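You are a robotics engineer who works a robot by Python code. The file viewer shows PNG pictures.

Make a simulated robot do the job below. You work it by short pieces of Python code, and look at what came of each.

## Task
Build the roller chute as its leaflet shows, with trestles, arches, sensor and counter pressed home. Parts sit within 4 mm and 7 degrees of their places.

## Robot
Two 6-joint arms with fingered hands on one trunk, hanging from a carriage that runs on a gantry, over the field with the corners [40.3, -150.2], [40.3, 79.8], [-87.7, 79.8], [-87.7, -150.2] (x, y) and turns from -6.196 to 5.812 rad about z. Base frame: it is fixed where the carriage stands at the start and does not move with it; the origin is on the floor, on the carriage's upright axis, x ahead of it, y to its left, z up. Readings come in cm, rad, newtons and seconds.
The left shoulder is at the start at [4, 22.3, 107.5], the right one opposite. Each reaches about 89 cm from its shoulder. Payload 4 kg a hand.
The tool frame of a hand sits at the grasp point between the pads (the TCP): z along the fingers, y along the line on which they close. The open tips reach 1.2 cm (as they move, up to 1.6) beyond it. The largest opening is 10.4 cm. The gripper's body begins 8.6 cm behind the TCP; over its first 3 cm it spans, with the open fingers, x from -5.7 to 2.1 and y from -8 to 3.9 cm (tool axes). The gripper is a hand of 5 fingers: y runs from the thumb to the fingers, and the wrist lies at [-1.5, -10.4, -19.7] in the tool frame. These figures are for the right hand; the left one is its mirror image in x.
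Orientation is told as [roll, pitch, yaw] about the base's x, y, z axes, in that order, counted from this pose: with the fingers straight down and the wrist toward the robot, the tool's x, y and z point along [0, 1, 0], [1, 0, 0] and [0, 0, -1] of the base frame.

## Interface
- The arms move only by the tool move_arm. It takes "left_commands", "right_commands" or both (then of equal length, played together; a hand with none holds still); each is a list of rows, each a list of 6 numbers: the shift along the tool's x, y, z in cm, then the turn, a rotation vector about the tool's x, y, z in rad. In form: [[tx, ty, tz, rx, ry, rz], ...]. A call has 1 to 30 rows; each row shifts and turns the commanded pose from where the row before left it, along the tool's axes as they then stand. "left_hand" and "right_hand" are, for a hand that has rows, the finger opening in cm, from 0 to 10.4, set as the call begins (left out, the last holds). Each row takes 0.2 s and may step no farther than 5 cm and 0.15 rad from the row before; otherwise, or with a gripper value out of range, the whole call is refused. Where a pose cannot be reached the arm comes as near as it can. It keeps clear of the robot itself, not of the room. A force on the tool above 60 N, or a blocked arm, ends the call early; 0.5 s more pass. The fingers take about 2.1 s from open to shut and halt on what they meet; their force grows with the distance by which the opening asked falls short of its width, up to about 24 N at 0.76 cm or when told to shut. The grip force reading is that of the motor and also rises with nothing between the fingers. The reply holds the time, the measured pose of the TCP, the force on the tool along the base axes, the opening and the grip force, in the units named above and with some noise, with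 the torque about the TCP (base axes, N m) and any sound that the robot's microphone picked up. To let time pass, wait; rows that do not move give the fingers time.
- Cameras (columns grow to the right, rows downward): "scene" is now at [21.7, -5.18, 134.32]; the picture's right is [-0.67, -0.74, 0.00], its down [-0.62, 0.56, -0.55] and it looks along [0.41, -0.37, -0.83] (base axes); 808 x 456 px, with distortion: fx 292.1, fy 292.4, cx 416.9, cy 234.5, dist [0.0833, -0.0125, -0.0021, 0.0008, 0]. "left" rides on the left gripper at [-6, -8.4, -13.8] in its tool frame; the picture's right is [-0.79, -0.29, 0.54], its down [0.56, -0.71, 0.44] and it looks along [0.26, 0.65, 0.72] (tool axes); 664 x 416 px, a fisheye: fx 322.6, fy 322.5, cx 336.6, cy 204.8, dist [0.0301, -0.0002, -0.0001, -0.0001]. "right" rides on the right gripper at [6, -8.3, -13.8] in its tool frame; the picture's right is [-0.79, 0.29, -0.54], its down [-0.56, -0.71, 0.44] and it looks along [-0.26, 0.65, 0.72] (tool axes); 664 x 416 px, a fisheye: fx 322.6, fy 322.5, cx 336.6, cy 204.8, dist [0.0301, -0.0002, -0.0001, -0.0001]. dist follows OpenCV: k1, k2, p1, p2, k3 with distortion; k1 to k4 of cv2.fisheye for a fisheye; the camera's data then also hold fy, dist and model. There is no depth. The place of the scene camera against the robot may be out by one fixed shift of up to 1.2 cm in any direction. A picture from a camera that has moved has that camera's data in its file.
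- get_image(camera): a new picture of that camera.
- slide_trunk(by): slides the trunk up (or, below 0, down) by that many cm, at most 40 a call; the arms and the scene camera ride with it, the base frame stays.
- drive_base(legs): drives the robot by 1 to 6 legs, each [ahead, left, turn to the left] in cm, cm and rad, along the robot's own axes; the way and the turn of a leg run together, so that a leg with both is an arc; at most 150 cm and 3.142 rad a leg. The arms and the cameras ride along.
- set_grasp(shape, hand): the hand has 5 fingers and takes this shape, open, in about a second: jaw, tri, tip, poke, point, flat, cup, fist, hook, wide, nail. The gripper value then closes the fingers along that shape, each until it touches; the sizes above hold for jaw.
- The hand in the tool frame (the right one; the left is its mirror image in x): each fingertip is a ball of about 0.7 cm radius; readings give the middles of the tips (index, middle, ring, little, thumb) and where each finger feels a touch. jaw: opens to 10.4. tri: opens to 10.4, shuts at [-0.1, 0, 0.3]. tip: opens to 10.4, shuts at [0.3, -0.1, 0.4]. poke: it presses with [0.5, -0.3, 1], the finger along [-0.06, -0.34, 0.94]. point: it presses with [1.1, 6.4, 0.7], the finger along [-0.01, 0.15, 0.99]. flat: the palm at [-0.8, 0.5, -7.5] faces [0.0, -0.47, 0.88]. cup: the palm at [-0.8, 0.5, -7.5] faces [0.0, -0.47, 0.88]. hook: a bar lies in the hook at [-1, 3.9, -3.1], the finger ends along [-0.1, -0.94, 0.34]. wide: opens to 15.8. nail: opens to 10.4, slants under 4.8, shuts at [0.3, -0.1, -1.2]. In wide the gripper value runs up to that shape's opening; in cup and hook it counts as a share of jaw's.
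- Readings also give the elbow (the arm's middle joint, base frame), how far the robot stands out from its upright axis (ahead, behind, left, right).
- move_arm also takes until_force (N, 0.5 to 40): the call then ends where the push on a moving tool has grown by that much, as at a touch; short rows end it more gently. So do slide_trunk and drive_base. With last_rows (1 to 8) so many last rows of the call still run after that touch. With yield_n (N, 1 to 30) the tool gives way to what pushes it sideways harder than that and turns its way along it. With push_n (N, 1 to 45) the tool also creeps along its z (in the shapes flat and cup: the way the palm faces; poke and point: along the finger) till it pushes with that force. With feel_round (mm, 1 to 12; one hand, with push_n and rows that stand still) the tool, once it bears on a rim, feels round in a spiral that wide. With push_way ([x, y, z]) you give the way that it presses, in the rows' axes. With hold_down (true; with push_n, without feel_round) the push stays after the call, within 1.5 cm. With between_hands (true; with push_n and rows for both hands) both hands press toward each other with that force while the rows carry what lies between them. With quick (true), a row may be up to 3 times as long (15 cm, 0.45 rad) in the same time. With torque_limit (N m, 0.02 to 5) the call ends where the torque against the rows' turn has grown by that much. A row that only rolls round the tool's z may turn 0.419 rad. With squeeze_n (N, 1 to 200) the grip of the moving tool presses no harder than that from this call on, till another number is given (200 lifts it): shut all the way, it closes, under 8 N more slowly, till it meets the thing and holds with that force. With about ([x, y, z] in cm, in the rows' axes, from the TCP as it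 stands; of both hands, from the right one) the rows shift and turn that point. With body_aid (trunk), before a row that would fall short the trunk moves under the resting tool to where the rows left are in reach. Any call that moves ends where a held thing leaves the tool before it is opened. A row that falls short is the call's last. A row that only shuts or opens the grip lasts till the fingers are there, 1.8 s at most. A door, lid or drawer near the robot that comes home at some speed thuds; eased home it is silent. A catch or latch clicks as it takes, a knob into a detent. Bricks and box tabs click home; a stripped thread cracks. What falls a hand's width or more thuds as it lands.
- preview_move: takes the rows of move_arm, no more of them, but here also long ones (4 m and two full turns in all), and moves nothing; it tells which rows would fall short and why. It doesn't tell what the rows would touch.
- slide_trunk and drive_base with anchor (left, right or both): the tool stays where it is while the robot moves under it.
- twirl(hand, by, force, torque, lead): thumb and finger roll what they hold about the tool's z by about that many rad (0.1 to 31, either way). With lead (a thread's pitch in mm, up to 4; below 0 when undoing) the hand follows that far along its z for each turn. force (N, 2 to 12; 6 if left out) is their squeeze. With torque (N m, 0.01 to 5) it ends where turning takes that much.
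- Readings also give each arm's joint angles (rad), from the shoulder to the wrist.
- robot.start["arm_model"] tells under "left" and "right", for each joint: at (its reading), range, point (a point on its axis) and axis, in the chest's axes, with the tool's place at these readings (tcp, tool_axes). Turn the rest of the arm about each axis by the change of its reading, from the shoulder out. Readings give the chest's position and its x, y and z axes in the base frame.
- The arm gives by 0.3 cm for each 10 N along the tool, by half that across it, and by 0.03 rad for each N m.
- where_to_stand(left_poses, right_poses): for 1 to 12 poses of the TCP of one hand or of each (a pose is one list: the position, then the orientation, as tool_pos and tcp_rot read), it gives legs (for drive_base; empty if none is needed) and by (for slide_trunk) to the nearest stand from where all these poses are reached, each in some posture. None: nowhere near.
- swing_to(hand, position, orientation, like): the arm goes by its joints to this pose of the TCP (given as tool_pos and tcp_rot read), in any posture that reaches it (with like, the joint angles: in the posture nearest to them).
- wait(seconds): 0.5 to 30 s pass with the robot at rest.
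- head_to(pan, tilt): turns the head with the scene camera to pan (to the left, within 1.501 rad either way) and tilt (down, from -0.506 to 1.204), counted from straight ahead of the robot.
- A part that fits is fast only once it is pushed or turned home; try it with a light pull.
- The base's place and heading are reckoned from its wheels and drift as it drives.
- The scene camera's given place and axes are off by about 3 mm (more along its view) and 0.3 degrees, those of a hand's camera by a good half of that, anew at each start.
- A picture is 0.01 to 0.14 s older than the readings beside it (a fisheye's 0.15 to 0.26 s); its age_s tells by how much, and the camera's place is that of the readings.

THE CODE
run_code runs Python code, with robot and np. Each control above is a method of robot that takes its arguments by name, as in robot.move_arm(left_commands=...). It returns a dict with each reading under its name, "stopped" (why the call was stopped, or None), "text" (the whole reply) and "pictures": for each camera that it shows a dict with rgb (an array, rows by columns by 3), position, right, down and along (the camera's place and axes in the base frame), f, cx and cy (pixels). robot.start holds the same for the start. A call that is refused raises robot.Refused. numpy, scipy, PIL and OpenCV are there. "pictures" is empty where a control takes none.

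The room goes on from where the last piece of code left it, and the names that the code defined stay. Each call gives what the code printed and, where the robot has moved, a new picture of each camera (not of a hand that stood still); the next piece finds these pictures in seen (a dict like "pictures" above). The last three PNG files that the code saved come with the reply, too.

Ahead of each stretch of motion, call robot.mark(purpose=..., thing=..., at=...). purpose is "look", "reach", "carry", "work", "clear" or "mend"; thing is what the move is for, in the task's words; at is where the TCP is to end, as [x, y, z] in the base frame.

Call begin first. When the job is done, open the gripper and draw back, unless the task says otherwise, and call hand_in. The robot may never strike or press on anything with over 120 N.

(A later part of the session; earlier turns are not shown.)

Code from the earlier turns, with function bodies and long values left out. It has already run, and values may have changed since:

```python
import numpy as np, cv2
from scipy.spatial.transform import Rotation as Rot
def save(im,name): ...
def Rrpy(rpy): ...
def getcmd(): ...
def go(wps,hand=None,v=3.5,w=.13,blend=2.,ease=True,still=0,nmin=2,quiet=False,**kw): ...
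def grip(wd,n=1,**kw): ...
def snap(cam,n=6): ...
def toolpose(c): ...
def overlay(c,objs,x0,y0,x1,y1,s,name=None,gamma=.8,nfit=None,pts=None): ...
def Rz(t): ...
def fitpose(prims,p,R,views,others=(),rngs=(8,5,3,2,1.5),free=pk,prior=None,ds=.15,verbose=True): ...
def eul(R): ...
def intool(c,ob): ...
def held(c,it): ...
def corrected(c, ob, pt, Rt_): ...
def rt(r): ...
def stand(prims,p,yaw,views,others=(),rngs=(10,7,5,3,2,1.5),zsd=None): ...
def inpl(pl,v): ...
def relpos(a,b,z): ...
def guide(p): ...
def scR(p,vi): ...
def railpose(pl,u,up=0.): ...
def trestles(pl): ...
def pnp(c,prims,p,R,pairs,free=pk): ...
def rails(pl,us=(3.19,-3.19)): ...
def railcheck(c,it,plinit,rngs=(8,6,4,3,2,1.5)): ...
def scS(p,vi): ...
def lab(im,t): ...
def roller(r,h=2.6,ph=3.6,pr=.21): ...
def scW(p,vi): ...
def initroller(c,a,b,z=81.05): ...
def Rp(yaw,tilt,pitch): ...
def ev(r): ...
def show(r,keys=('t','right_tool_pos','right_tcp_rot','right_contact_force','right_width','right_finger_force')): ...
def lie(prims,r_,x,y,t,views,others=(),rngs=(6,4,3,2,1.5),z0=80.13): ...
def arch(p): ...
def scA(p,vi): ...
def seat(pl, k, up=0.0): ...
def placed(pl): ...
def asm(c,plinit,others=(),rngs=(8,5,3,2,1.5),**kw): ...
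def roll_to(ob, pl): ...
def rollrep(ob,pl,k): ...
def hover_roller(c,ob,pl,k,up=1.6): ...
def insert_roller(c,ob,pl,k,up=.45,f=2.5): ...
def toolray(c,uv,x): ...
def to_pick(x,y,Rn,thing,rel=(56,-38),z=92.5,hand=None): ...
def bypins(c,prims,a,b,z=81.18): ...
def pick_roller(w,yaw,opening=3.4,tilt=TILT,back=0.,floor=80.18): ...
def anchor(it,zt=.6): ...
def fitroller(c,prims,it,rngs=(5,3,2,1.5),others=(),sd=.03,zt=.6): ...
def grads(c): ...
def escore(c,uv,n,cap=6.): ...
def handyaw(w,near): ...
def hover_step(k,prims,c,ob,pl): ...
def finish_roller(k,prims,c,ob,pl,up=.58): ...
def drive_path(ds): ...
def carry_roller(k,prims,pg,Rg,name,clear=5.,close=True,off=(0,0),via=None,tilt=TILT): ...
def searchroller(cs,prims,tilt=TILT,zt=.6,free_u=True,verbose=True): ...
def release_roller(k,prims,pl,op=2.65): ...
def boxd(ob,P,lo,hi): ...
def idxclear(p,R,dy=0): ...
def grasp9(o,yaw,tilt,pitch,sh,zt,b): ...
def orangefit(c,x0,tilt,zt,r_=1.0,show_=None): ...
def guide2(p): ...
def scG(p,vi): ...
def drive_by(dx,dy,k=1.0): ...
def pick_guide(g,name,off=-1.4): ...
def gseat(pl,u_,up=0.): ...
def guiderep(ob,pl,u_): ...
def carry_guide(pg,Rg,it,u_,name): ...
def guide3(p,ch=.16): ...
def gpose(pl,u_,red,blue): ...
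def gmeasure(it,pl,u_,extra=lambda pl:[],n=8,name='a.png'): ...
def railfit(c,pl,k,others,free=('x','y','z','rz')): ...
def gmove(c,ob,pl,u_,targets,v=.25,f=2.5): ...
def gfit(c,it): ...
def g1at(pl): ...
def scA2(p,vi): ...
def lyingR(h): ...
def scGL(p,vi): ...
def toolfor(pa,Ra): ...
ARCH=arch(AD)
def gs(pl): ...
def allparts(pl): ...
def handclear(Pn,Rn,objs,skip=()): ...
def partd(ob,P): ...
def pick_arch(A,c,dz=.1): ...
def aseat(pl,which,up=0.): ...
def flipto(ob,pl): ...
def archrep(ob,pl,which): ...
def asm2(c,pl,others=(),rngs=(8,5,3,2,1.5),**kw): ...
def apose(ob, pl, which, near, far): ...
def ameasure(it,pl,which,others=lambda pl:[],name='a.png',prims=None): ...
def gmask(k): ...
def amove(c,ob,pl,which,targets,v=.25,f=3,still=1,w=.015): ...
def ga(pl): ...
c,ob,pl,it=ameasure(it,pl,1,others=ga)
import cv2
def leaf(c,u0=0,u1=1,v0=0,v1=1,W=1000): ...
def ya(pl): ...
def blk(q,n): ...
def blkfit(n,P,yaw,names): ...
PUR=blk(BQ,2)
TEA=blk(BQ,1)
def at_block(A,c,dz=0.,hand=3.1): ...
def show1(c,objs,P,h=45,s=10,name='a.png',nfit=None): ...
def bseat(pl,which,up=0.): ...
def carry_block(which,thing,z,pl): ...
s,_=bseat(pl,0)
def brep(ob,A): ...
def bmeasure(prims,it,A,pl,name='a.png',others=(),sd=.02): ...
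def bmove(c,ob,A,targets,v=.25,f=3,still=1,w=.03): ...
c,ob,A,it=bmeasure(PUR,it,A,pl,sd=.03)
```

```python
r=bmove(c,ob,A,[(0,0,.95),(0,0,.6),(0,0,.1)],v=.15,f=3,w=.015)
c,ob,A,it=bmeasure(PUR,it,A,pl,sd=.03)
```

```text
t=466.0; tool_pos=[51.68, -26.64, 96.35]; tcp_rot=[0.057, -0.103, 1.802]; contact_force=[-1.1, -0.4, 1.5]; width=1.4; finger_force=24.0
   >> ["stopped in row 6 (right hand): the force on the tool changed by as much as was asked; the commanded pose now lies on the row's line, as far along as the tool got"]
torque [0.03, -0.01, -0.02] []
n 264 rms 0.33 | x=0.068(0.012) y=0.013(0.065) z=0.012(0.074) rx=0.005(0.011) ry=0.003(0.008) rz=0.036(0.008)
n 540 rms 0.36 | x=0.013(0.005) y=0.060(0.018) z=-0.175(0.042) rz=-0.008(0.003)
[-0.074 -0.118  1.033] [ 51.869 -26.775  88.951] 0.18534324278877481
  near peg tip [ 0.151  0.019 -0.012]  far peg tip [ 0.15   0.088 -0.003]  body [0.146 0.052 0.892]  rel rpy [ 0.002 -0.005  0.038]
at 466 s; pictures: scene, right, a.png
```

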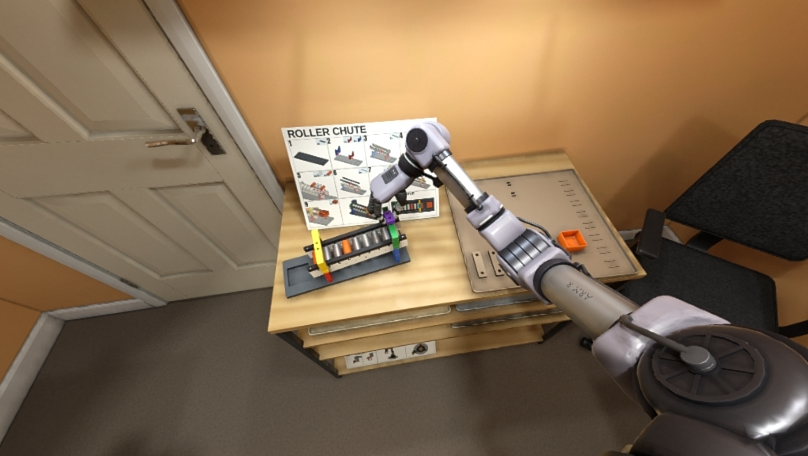

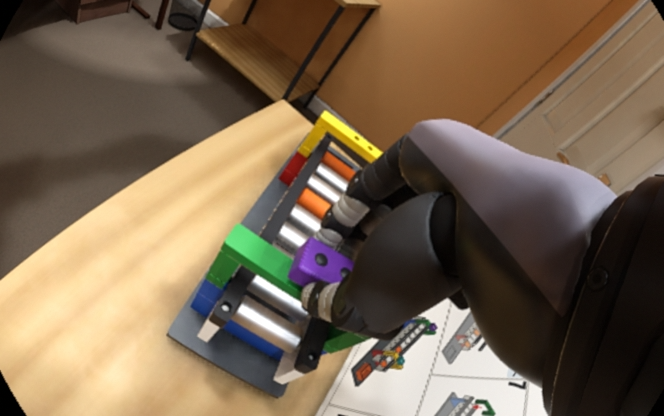

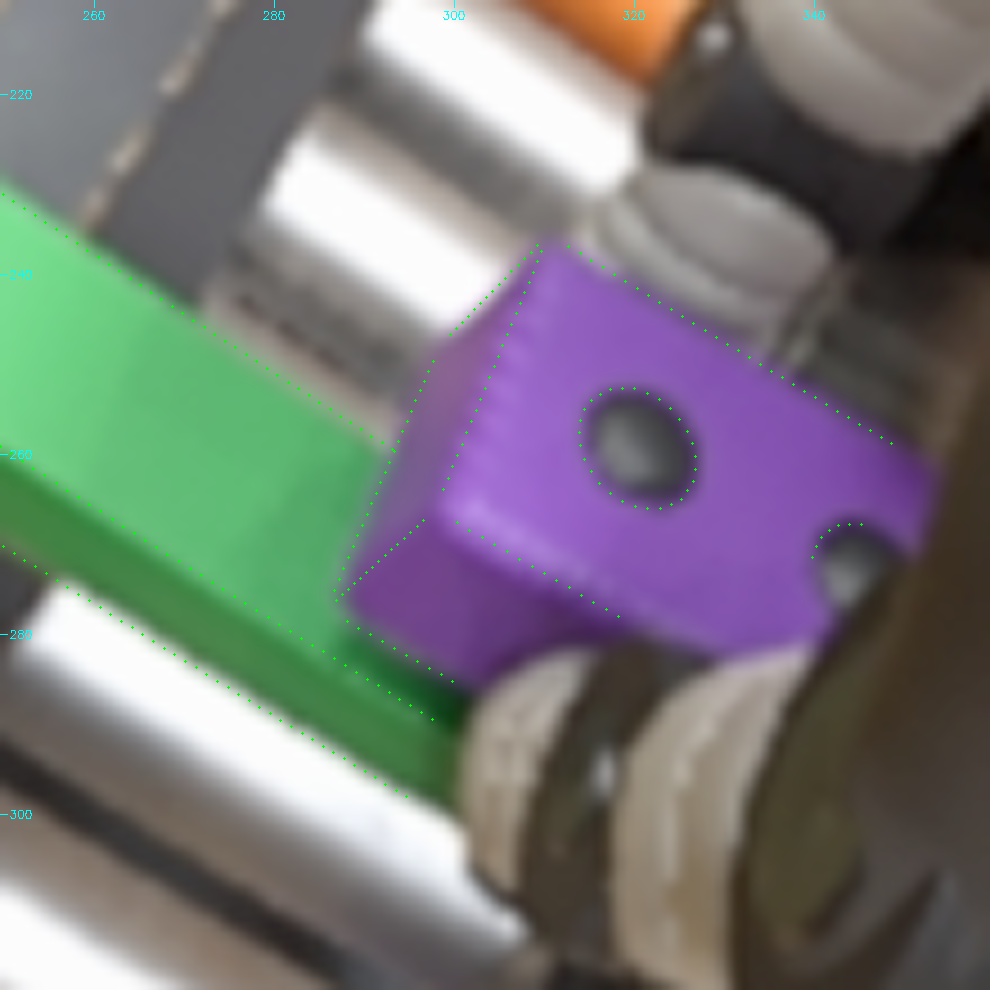

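```python
r=bmove(c,ob,A,[(0,0.01,.97),(0,0.01,.7),(0,0.01,.1)],v=.15,f=3,w=.02)
c,ob,A,it=bmeasure(PUR,it,A,pl,sd=.03)
```

```text
t=467.9; tool_pos=[51.73, -26.9, 96.29]; tcp_rot=[0.065, -0.105, 1.768]; contact_force=[2.8, -0.5, -0.2]; width=1.4; finger_force=23.6
   >> ["stopped in row 7 (right hand): the force on the tool changed by as much as was asked; the commanded pose now lies on the row's line, as far along as the tool got"]
torque [0.0, -0.02, 0.0] []
n 271 rms 0.35 | x=-0.040(0.012) y=0.026(0.061) z=-0.037(0.070) rx=0.006(0.011) ry=-0.001(0.008) rz=-0.015(0.008)
n 587 rms 0.43 | x=-0.086(0.005) y=-0.237(0.019) z=0.260(0.046) rz=0.017(0.004)
[-0.042 -0.09   1.076] [ 51.783 -27.012  89.211] 0.20204874581518772
  near peg tip [ 0.007  0.074 -0.391]  far peg tip [ 0.006  0.033 -0.388]  body [0.005 0.043 0.51 ]  rel rpy [ 0.011 -0.002 -0.023]
at 468 s; pictures: scene, a.png
```

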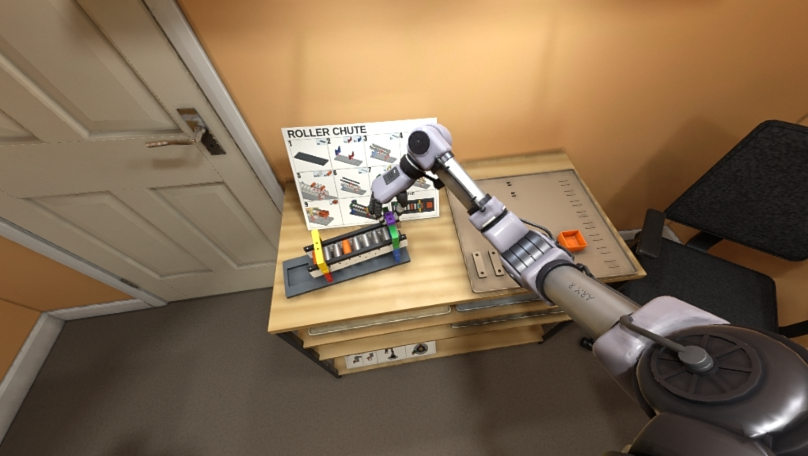

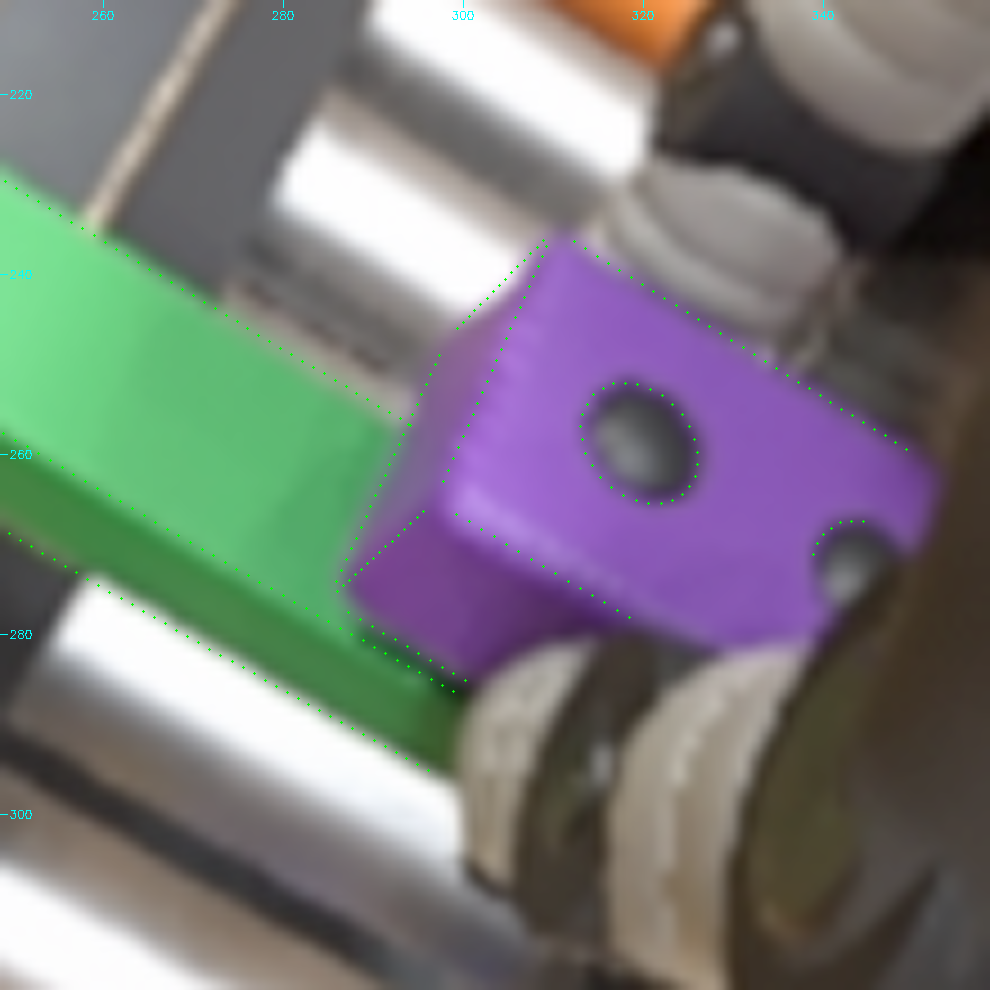

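```python
c=snap('right',12);print(toolpose(c)[0],getcmd()[0])
pl=asm2(c,pl,[ob,A],rngs=(8,6,4,3,2,1.5));print(pl[1],eul(pl[2]))
for z in (88.9,89.0,89.1):
    A2=fitpose(ARCH,np.r_[A[1][:2],z],pl[2],[c],[ob]+allparts(pl),rngs=(6,4,3,2,1.5),free=('x','y'),ds=.06);print(A2[1]);ob2=fitpose(PUR,*held(c,it),[c],rngs=(3,2,1.5),ds=.05,verbose=False);brep(ob2,A2)
_=overlay(c,[ob2,A2]+allparts(pl),160,170,410,416,5,'a.png',gamma=.7)
```

```text
[ 51.809 -26.985  96.281] [ 51.73 -26.9   96.29]
n 1397 rms 0.37 | x=-0.123(0.004) y=-0.124(0.010) z=-0.016(0.022) rz=0.000(0.000)
[ 51.83  -26.783  81.193] [0.    0.    0.177]
n 520 rms 0.41 | x=0.010(0.006) y=0.137(0.006)
[ 51.793 -26.875  88.9  ]
  near peg tip [-0.03  -0.079 -0.075]  far peg tip [-0.03  -0.083 -0.072]  body [-0.032 -0.093  0.827]  rel rpy [ 0.014 -0.002 -0.002]
n 518 rms 0.44 | x=-0.000(0.006) y=0.084(0.006)
[ 51.783 -26.928  89.   ]
  near peg tip [-0.011 -0.029 -0.175]  far peg tip [-0.011 -0.032 -0.172]  body [-0.013 -0.043  0.727]  rel rpy [ 0.014 -0.002 -0.002]
n 517 rms 0.49 | x=0.014(0.007) y=0.023(0.006)
[ 51.797 -26.99   89.1  ]
  near peg tip [-0.014  0.033 -0.275]  far peg tip [-0.014  0.03  -0.272]  body [-0.015  0.02   0.627]  rel rpy [ 0.014 -0.002 -0.002]
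at 468 s; pictures: a.png
```

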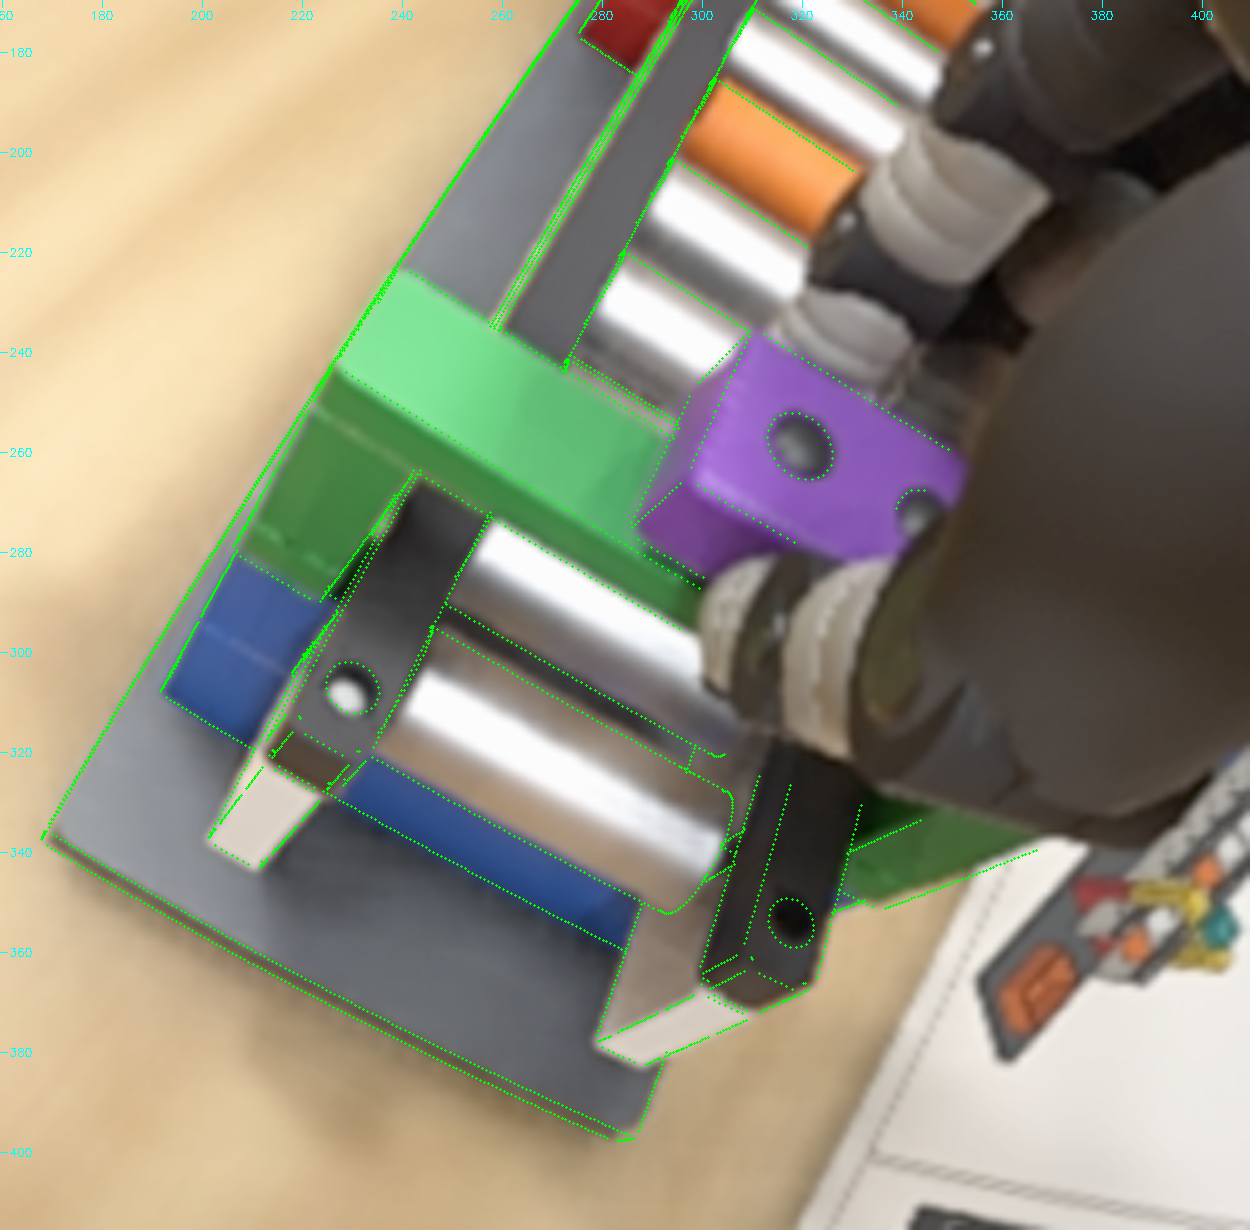

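```python
p,R=getcmd()
r=go([(p+[.05,0,-.2],R),(p+[.05,0,-.85],R)],v=.15,until_force=5,ease=False,blend=0,still=1);print([l for l in r['text'].split('\n') if 'heard' in l])
c=snap('right',10);ob=fitpose(PUR,*held(c,it),[c],rngs=(3,2,1.5),ds=.05);it=intool(c,ob)
A=fitpose(ARCH,np.r_[A[1][:2],88.97],pl[2],[c],[ob]+allparts(pl),rngs=(6,4,3,2,1.5),free=('x','y'),ds=.06);brep(ob,A);_=show1(c,[ob,A]+allparts(pl),ob[1]+[-1.,0,0],h=55,s=9,nfit=2)
```

```text
t=469.4; tool_pos=[51.65, -26.77, 95.56]; tcp_rot=[0.065, -0.103, 1.768]; contact_force=[0.9, -0.4, 1.4]; width=1.37; finger_force=23.4
   >> ['heard: snap']
['heard: snap']
n 263 rms 0.32 | x=0.038(0.012) y=0.006(0.065) z=-0.012(0.074) rx=-0.002(0.011) ry=-0.017(0.009) rz=0.008(0.008)
n 482 rms 0.43 | x=-0.002(0.006) y=0.344(0.006)
  near peg tip [-0.005 -0.078 -0.721]  far peg tip [-0.005 -0.065 -0.69 ]  body [-0.02  -0.078  0.194]  rel rpy [ 0.007 -0.017  0.007]
at 469 s; pictures: scene, right, a.png
```

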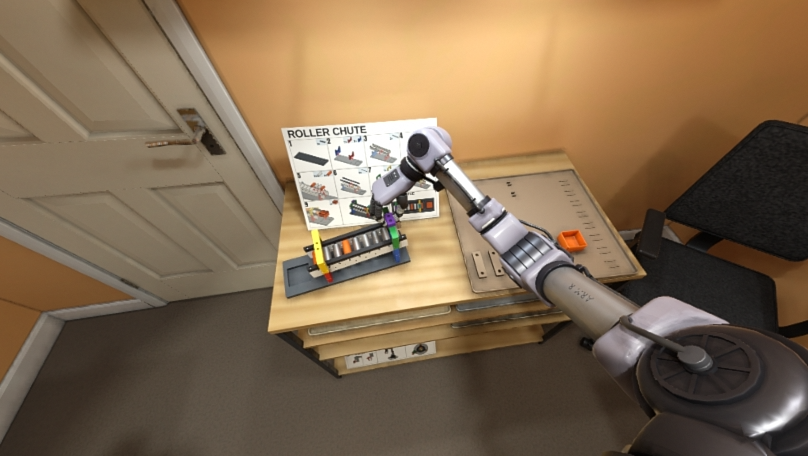

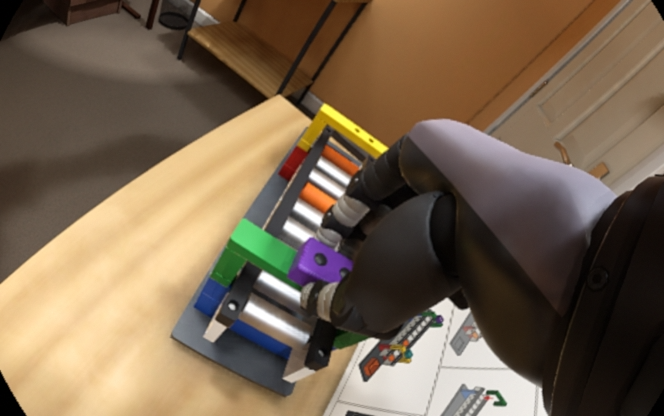

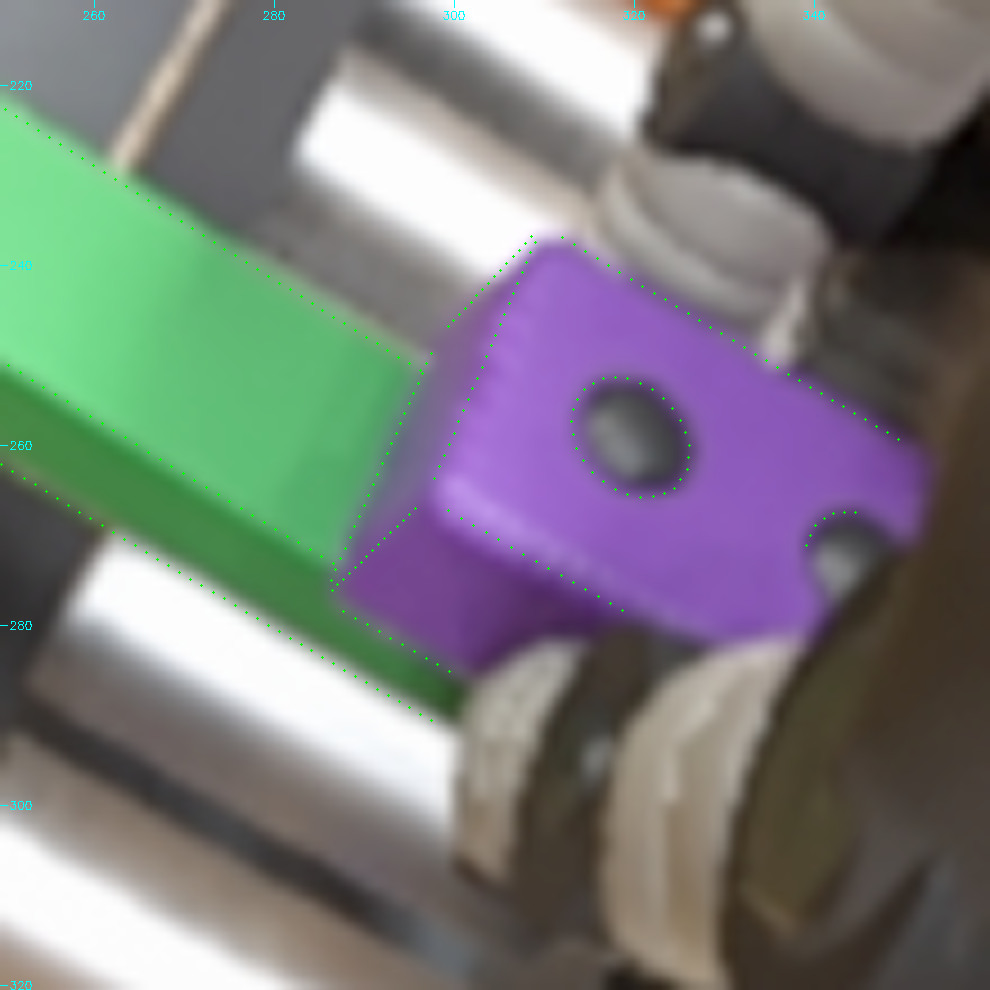

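```python
robot.mark(purpose='work',thing='purple block',at=[51.7,-26.8,95.3])
p,R=getcmd()
r=go([(p+[0,0,-.9],R)],v=.15,until_force=12,ease=False);rt(r)
c=snap('right',10);ob=fitpose(PUR,*held(c,it),[c],rngs=(3,2,1.5),ds=.05);it=intool(c,ob)
A=fitpose(ARCH,np.r_[A[1][:2],88.97],pl[2],[c],[ob]+allparts(pl),rngs=(6,4,3,2,1.5),free=('x','y'),ds=.06);brep(ob,A);_=show1(c,[ob,A]+allparts(pl),ob[1]+[-1.,0,0],h=55,s=9,nfit=2)
```

```text
t=470.8; tool_pos=[51.67, -26.74, 95.55]; tcp_rot=[0.067, -0.103, 1.768]; contact_force=[-0.6, -1.1, 2.5]; width=1.39; finger_force=23.9
   >> ["stopped in row 5 (right hand): the force on the tool changed by as much as was asked; the commanded pose now lies on the row's line, as far along as the tool got"]
t: 470.8
right_tool_pos: [51.67, -26.74, 95.55]
right_tcp_rot: [0.067, -0.103, 1.768]
right_contact_force: [-0.6, -1.1, 2.5]
right_torque: [-0.04, -0.02, -0.01]
right_width: 1.39
right_finger_force: 23.9
right_fingertips: [[0.74, 1.42, 0.38], [-1.02, 1.43, 0.39], [-2.75, -0.56, -6.44], [-4.33, -0.67, -7.03], [-0.03, -1.75, 0.31]]
right_touch: [[0.72, 0.97, 0.35], [-1.01, 0.83, 0.25], -, -, [0.0, -1.31, 0.36]]
stopped in row 5 (right hand): the force on the tool changed by as much as was asked; the commanded pose now lies on the row's line, as far along as the tool got
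n 262 rms 0.32 | x=-0.014(0.012) y=-0.004(0.062) z=0.000(0.071) rx=-0.001(0.011) ry=0.001(0.008) rz=0.004(0.008)
n 476 rms 0.42 | x=-0.003(0.006) y=0.019(0.006)
  near peg tip [ 0.001 -0.085 -0.722]  far peg tip [ 0.    -0.062 -0.698]  body [-0.011 -0.078  0.19 ]  rel rpy [ 0.005 -0.013  0.013]
at 471 s; pictures: scene, a.png
```

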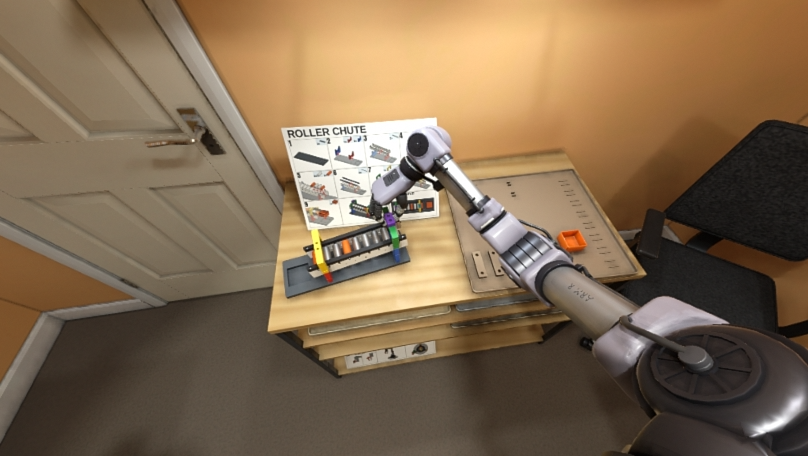

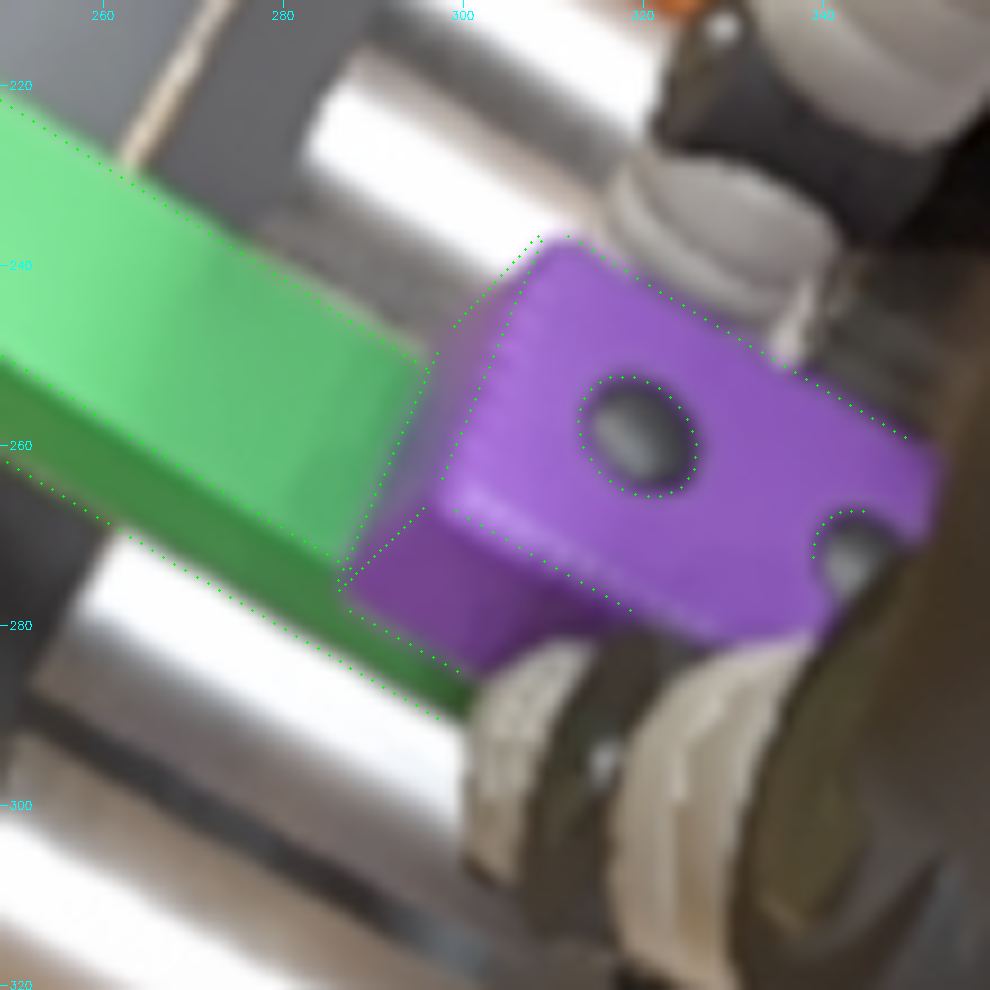

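```python
robot.mark(purpose='clear',thing='purple block',at=[51.67,-26.74,99.3])
grip(3.6)
p,R=getcmd()
r=go([(p+[0,0,3.6],R)],v=1.5);R69=snap('right',6)
Rn=Rrpy([0,-.07,.305])
c=to_pick(40.08,-66.17,Rn,'teal block',z=99.5)
r=go([(np.array([40.08,-66.17,86.5]),Rn)],v=3,still=1)
c=snap('right',8);R70=c
TB=stand(TEA,np.array([40.08,-66.17,81.07]),1.876,[c],rngs=(12,8,5,3,2,1.5),zsd=.03);print(TB[1],eul(TB[2]))
_=show1(c,[TB],TB[1])
save(cv2.resize(np.asarray(R69['rgb'])[150:400,150:420].astype(np.uint8),None,fx=4,fy=4,interpolation=cv2.INTER_CUBIC),'b.png')
```

```text
t=472.3; tool_pos=[51.71, -26.75, 95.57]; tcp_rot=[0.067, -0.105, 1.768]; contact_force=[-0.4, -0.9, 0.6]; width=3.69; finger_force=0.1
[[0.77, 2.6, 0.4], [-1.06, 2.52, 0.43], [-2.59, -0.73, -5.62], [-4.22, -0.88, -6.27], [0.01, -2.72, 0.27]] []
t=473.4; tool_pos=[51.72, -26.82, 99.0]; tcp_rot=[0.065, -0.105, 1.768]; contact_force=[0.1, -0.3, 0.0]; width=3.69; finger_force=0.0
t=476.4; tool_pos=[52.02, -26.73, 99.28]; tcp_rot=[0.0, -0.073, 0.299]; contact_force=[0.0, 0.3, -0.1]; width=3.69; finger_force=0.2
t=479.0; tool_pos=[40.19, -66.08, 99.4]; tcp_rot=[-0.001, -0.072, 0.309]; contact_force=[0.8, -0.4, -0.4]; width=3.69; finger_force=0.0
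t=481.2; tool_pos=[40.23, -65.86, 86.78]; tcp_rot=[-0.002, -0.072, 0.309]; contact_force=[-0.5, -0.4, 1.0]; width=3.69; finger_force=0.0
n 104 rms 0.33 | x=0.074(0.021) y=-0.023(0.012) z=0.006(0.030) rz=-0.002(0.013)
[ 40.154 -66.193  81.076] [0.    0.    1.874]
at 481 s; pictures: scene, right, left, a.png, b.png
```

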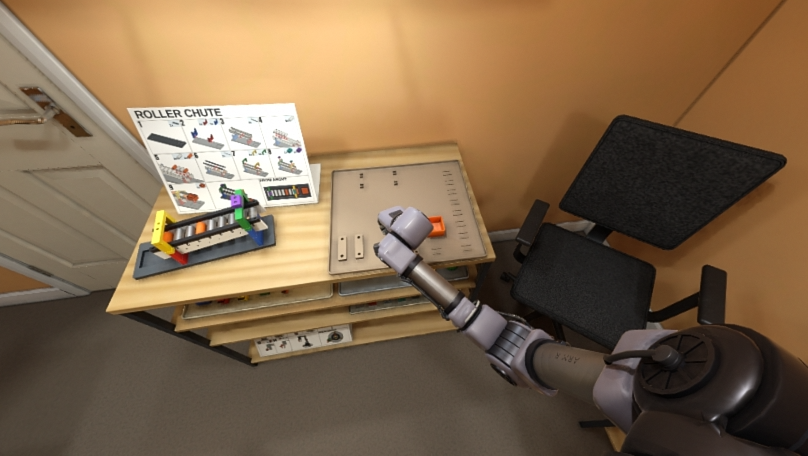

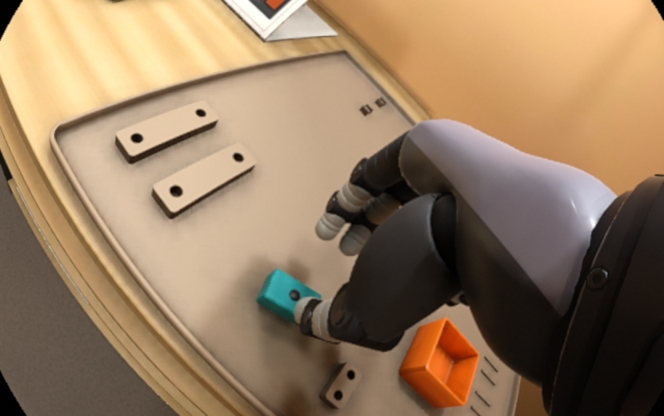

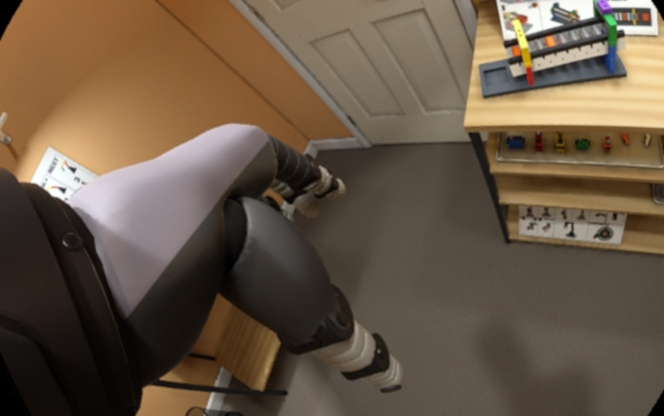

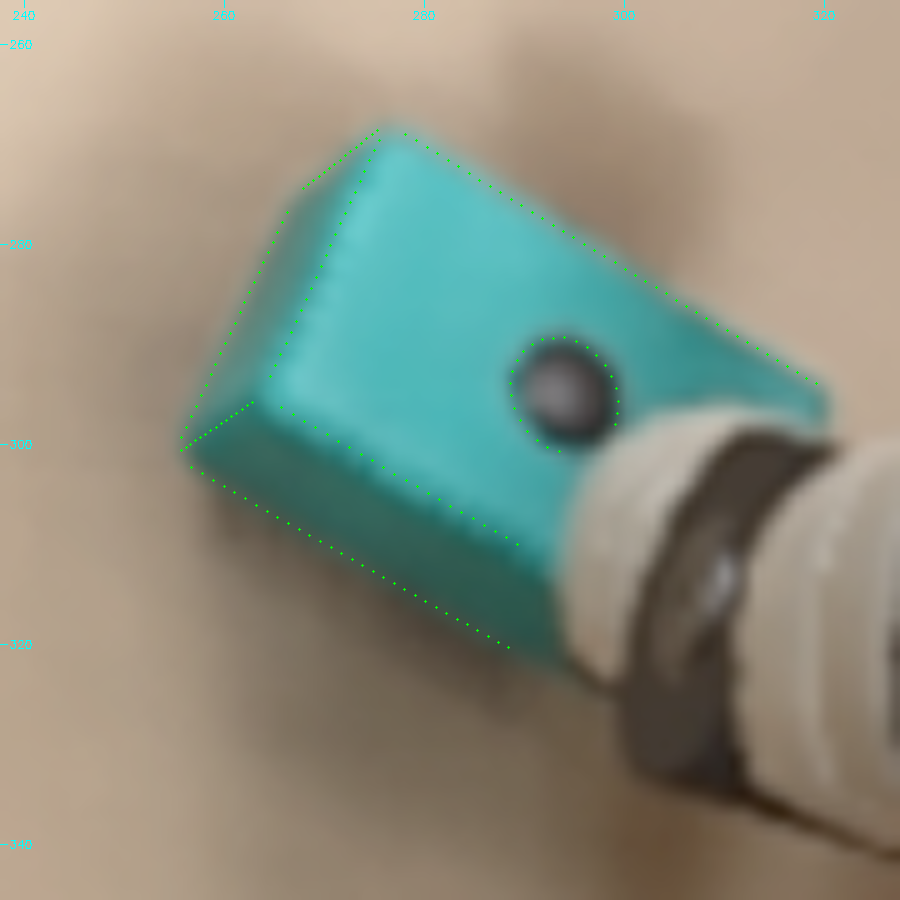

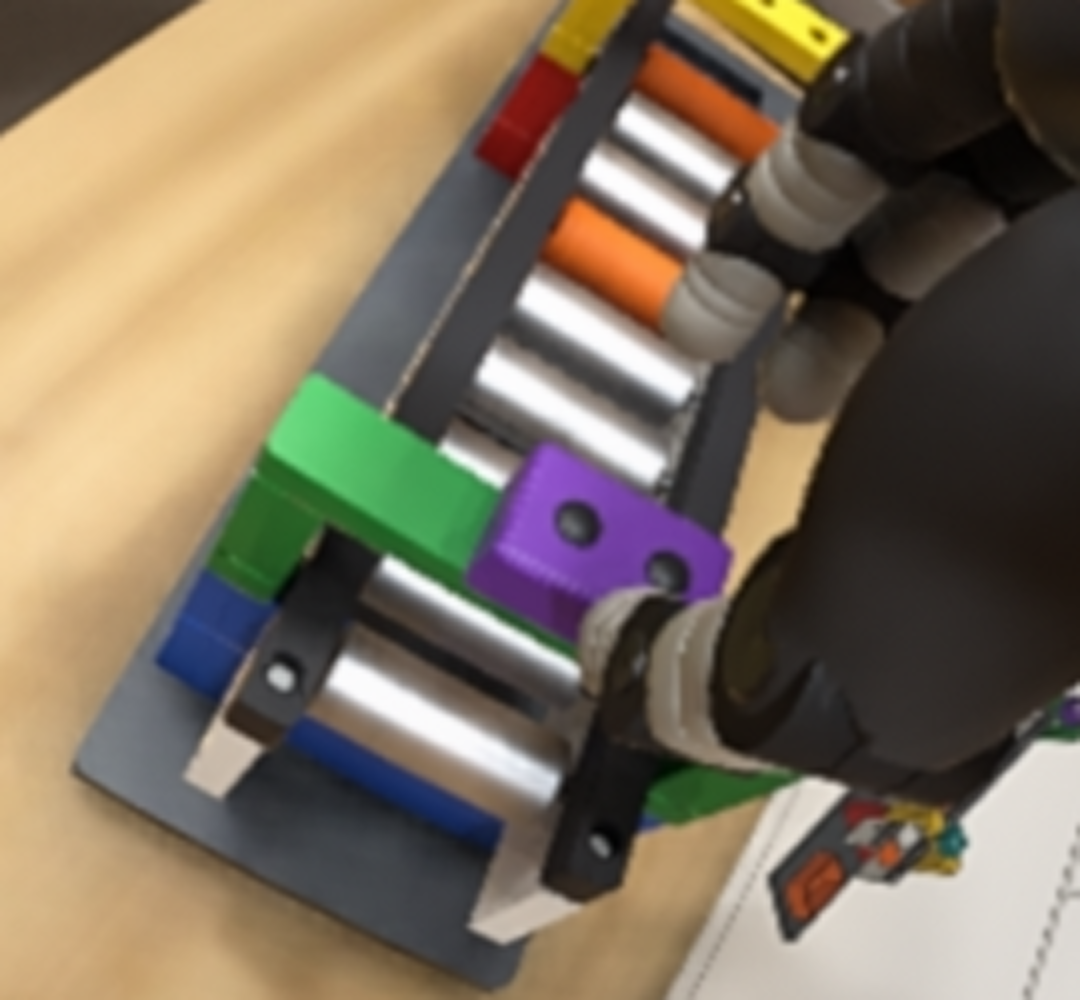

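```python
robot.mark(purpose='reach',thing='teal block',at=[40.15,-66.19,82.25])
c,TB=at_block(TB,c,dz=-.05,hand=3.2);_=show1(c,[TB],TB[1])
```

```text
t=483.4; tool_pos=[40.13, -66.03, 82.24]; tcp_rot=[-0.001, -0.069, 0.3]; contact_force=[-0.1, 0.6, -0.4]; width=3.42; finger_force=0.0
None [[0.79, 2.4, 0.38], [-0.98, 2.27, 0.35], [-2.59, -0.73, -5.62], [-4.22, -0.88, -6.27], [0.06, -2.42, 0.24]]
n 91 rms 0.34 | x=-0.014(0.038) y=0.023(0.012) z=0.014(0.046) rz=-0.006(0.012)
mid in tool [-0.1   -0.25   0.485] [0.    0.    1.868]
at 483 s; pictures: scene, right, a.png
```

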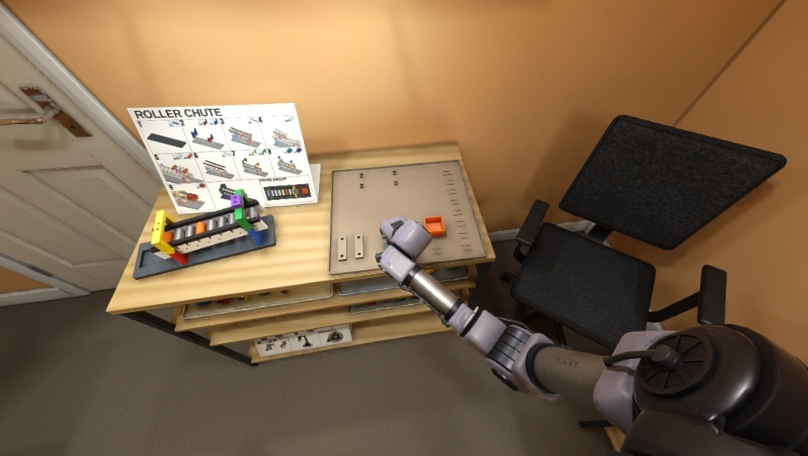

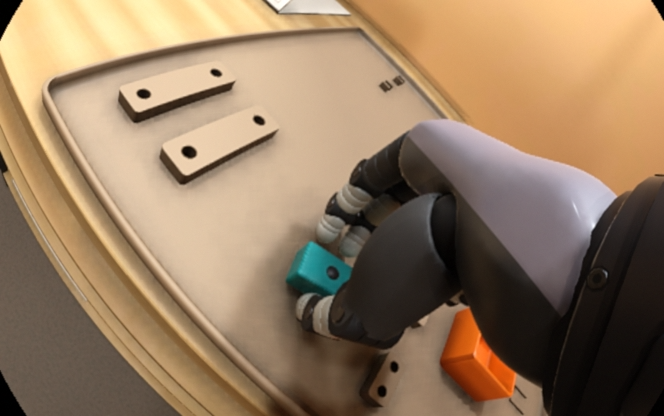

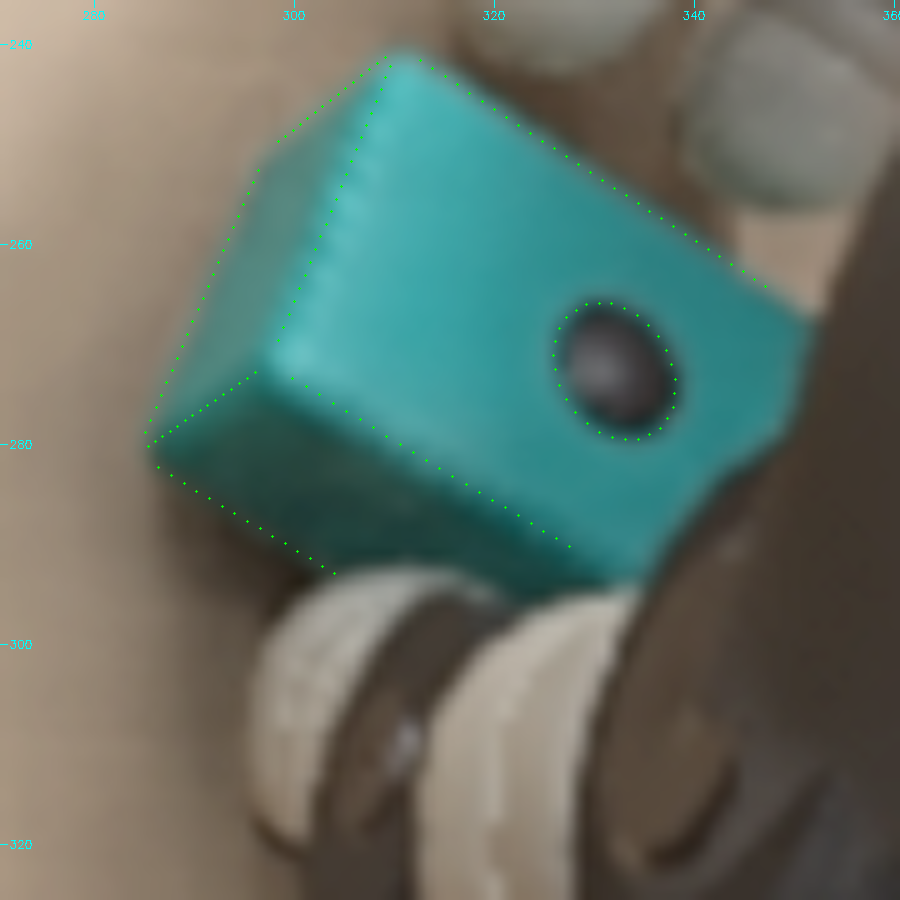

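```python
p,R=getcmd()
r=go([(p+R@[-.04,-.14,.02],R)],v=.3,ease=False,blend=0,nmin=1,hand=0,squeeze_n=4,still=4);print(r.get('right_touch'))
c=snap('right',8);ob=fitpose(TEA,TB[1],TB[2],[c],rngs=(6,4,3,2,1.5),ds=.06);print(intool(c,(0,inpl(ob,[0,0,.73]),ob[2]))[0],eul(ob[2]));_=show1(c,[ob],ob[1])
```

```text
t=484.9; tool_pos=[40.07, -66.15, 82.06]; tcp_rot=[-0.001, -0.069, 0.3]; contact_force=[0.4, 0.6, 1.0]; width=2.19; finger_force=3.8
[[0.73, 1.1, 0.25], [-1.04, 1.03, 0.29], None, None, [0.02, -1.19, 0.43]]
n 150 rms 0.41 | x=-1.382(0.076) y=0.335(0.017) z=2.240(0.086) rx=0.030(0.013) ry=-0.292(0.017) rz=-0.038(0.011)
[ 0.629 -1.462 -1.976] [-0.289  0.051  1.823]
at 485 s; pictures: scene, right, a.png
```

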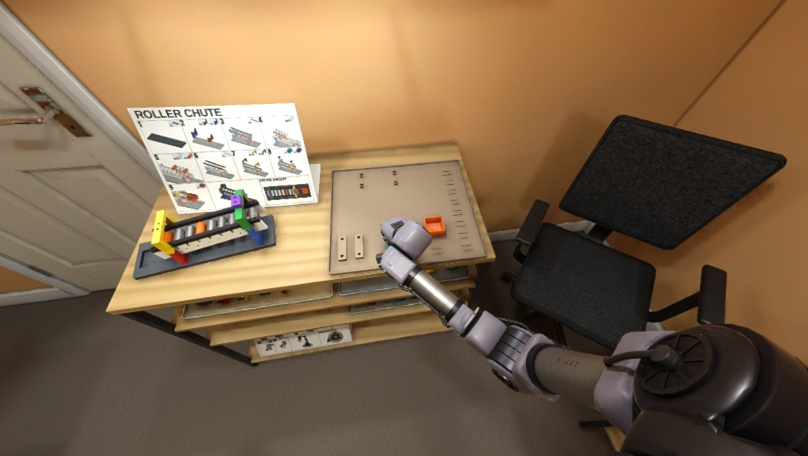

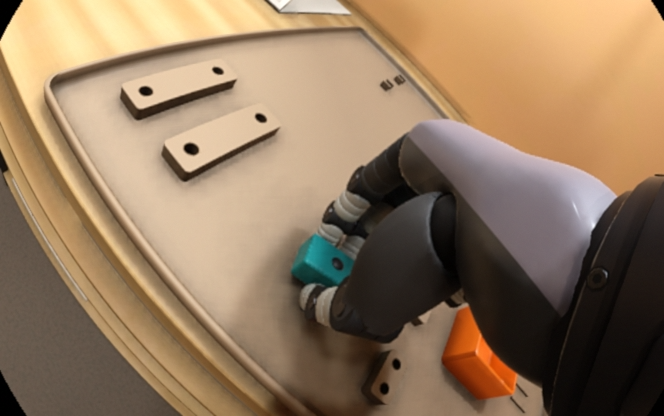

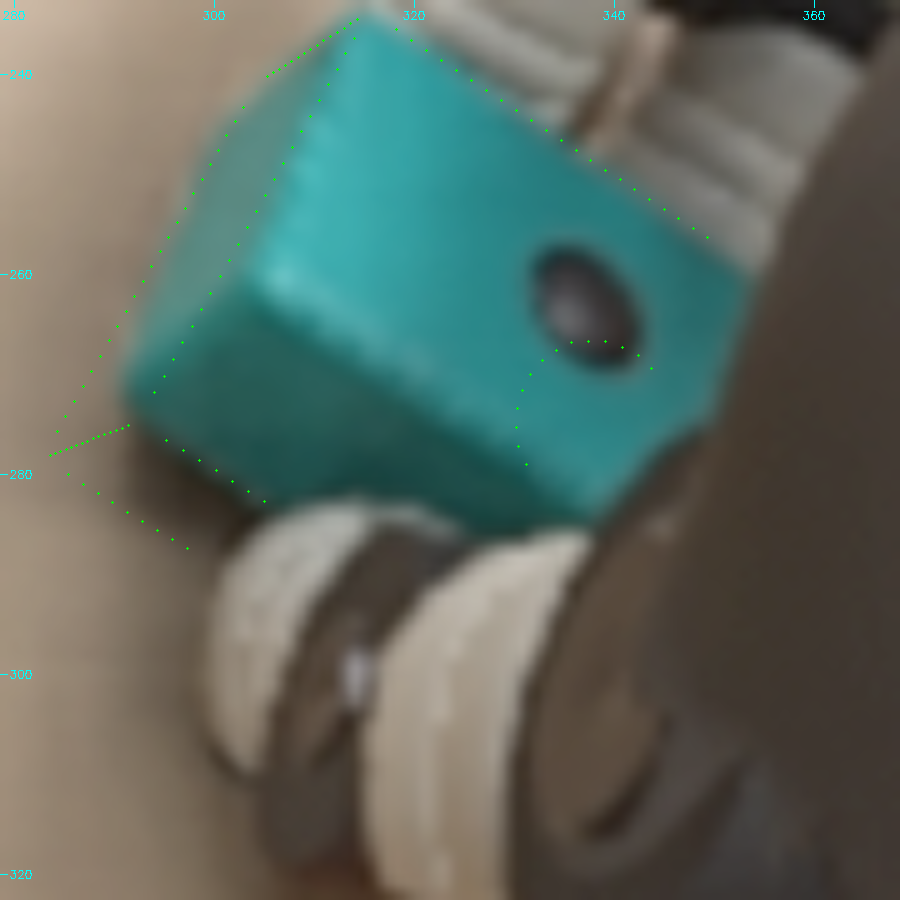

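```python
tp,tR=toolpose(c);res=[]
for roll in (0,.1,.2):
    Rb=TB[2]@Rot.from_rotvec([roll,0,0]).as_matrix();p0=tp+tR@[-.15,-.05,.3]-Rb@[0,0,.73]
    o=fitpose(TEA,p0,Rb,[c],rngs=(4,3),ds=.06,free=('x','y'),verbose=False)
    o=fitpose(TEA,o[1],o[2],[c],rngs=(3,2,1.5),ds=.06);print(intool(c,(0,inpl(o,[0,0,.73]),o[2]))[0],eul(o[2]));res.append(o)
ob=res[1];_=show1(c,[ob],ob[1])
```

```text
n 215 rms 0.33 | x=-0.123(0.080) y=-0.047(0.013) z=-0.002(0.091) rx=-0.043(0.009) ry=0.106(0.011) rz=-0.032(0.008)
[-0.104  0.182  0.323] [0.114 0.012 1.837]
n 215 rms 0.33 | x=-0.024(0.080) y=-0.016(0.013) z=-0.006(0.091) rx=-0.015(0.009) ry=0.010(0.011) rz=-0.032(0.008)
[-0.104  0.182  0.323] [0.114 0.012 1.837]
n 216 rms 0.33 | x=0.069(0.080) y=0.014(0.013) z=-0.015(0.090) rx=0.013(0.009) ry=-0.086(0.011) rz=-0.031(0.008)
[-0.103  0.181  0.321] [0.114 0.012 1.836]
at 485 s; pictures: a.png
```

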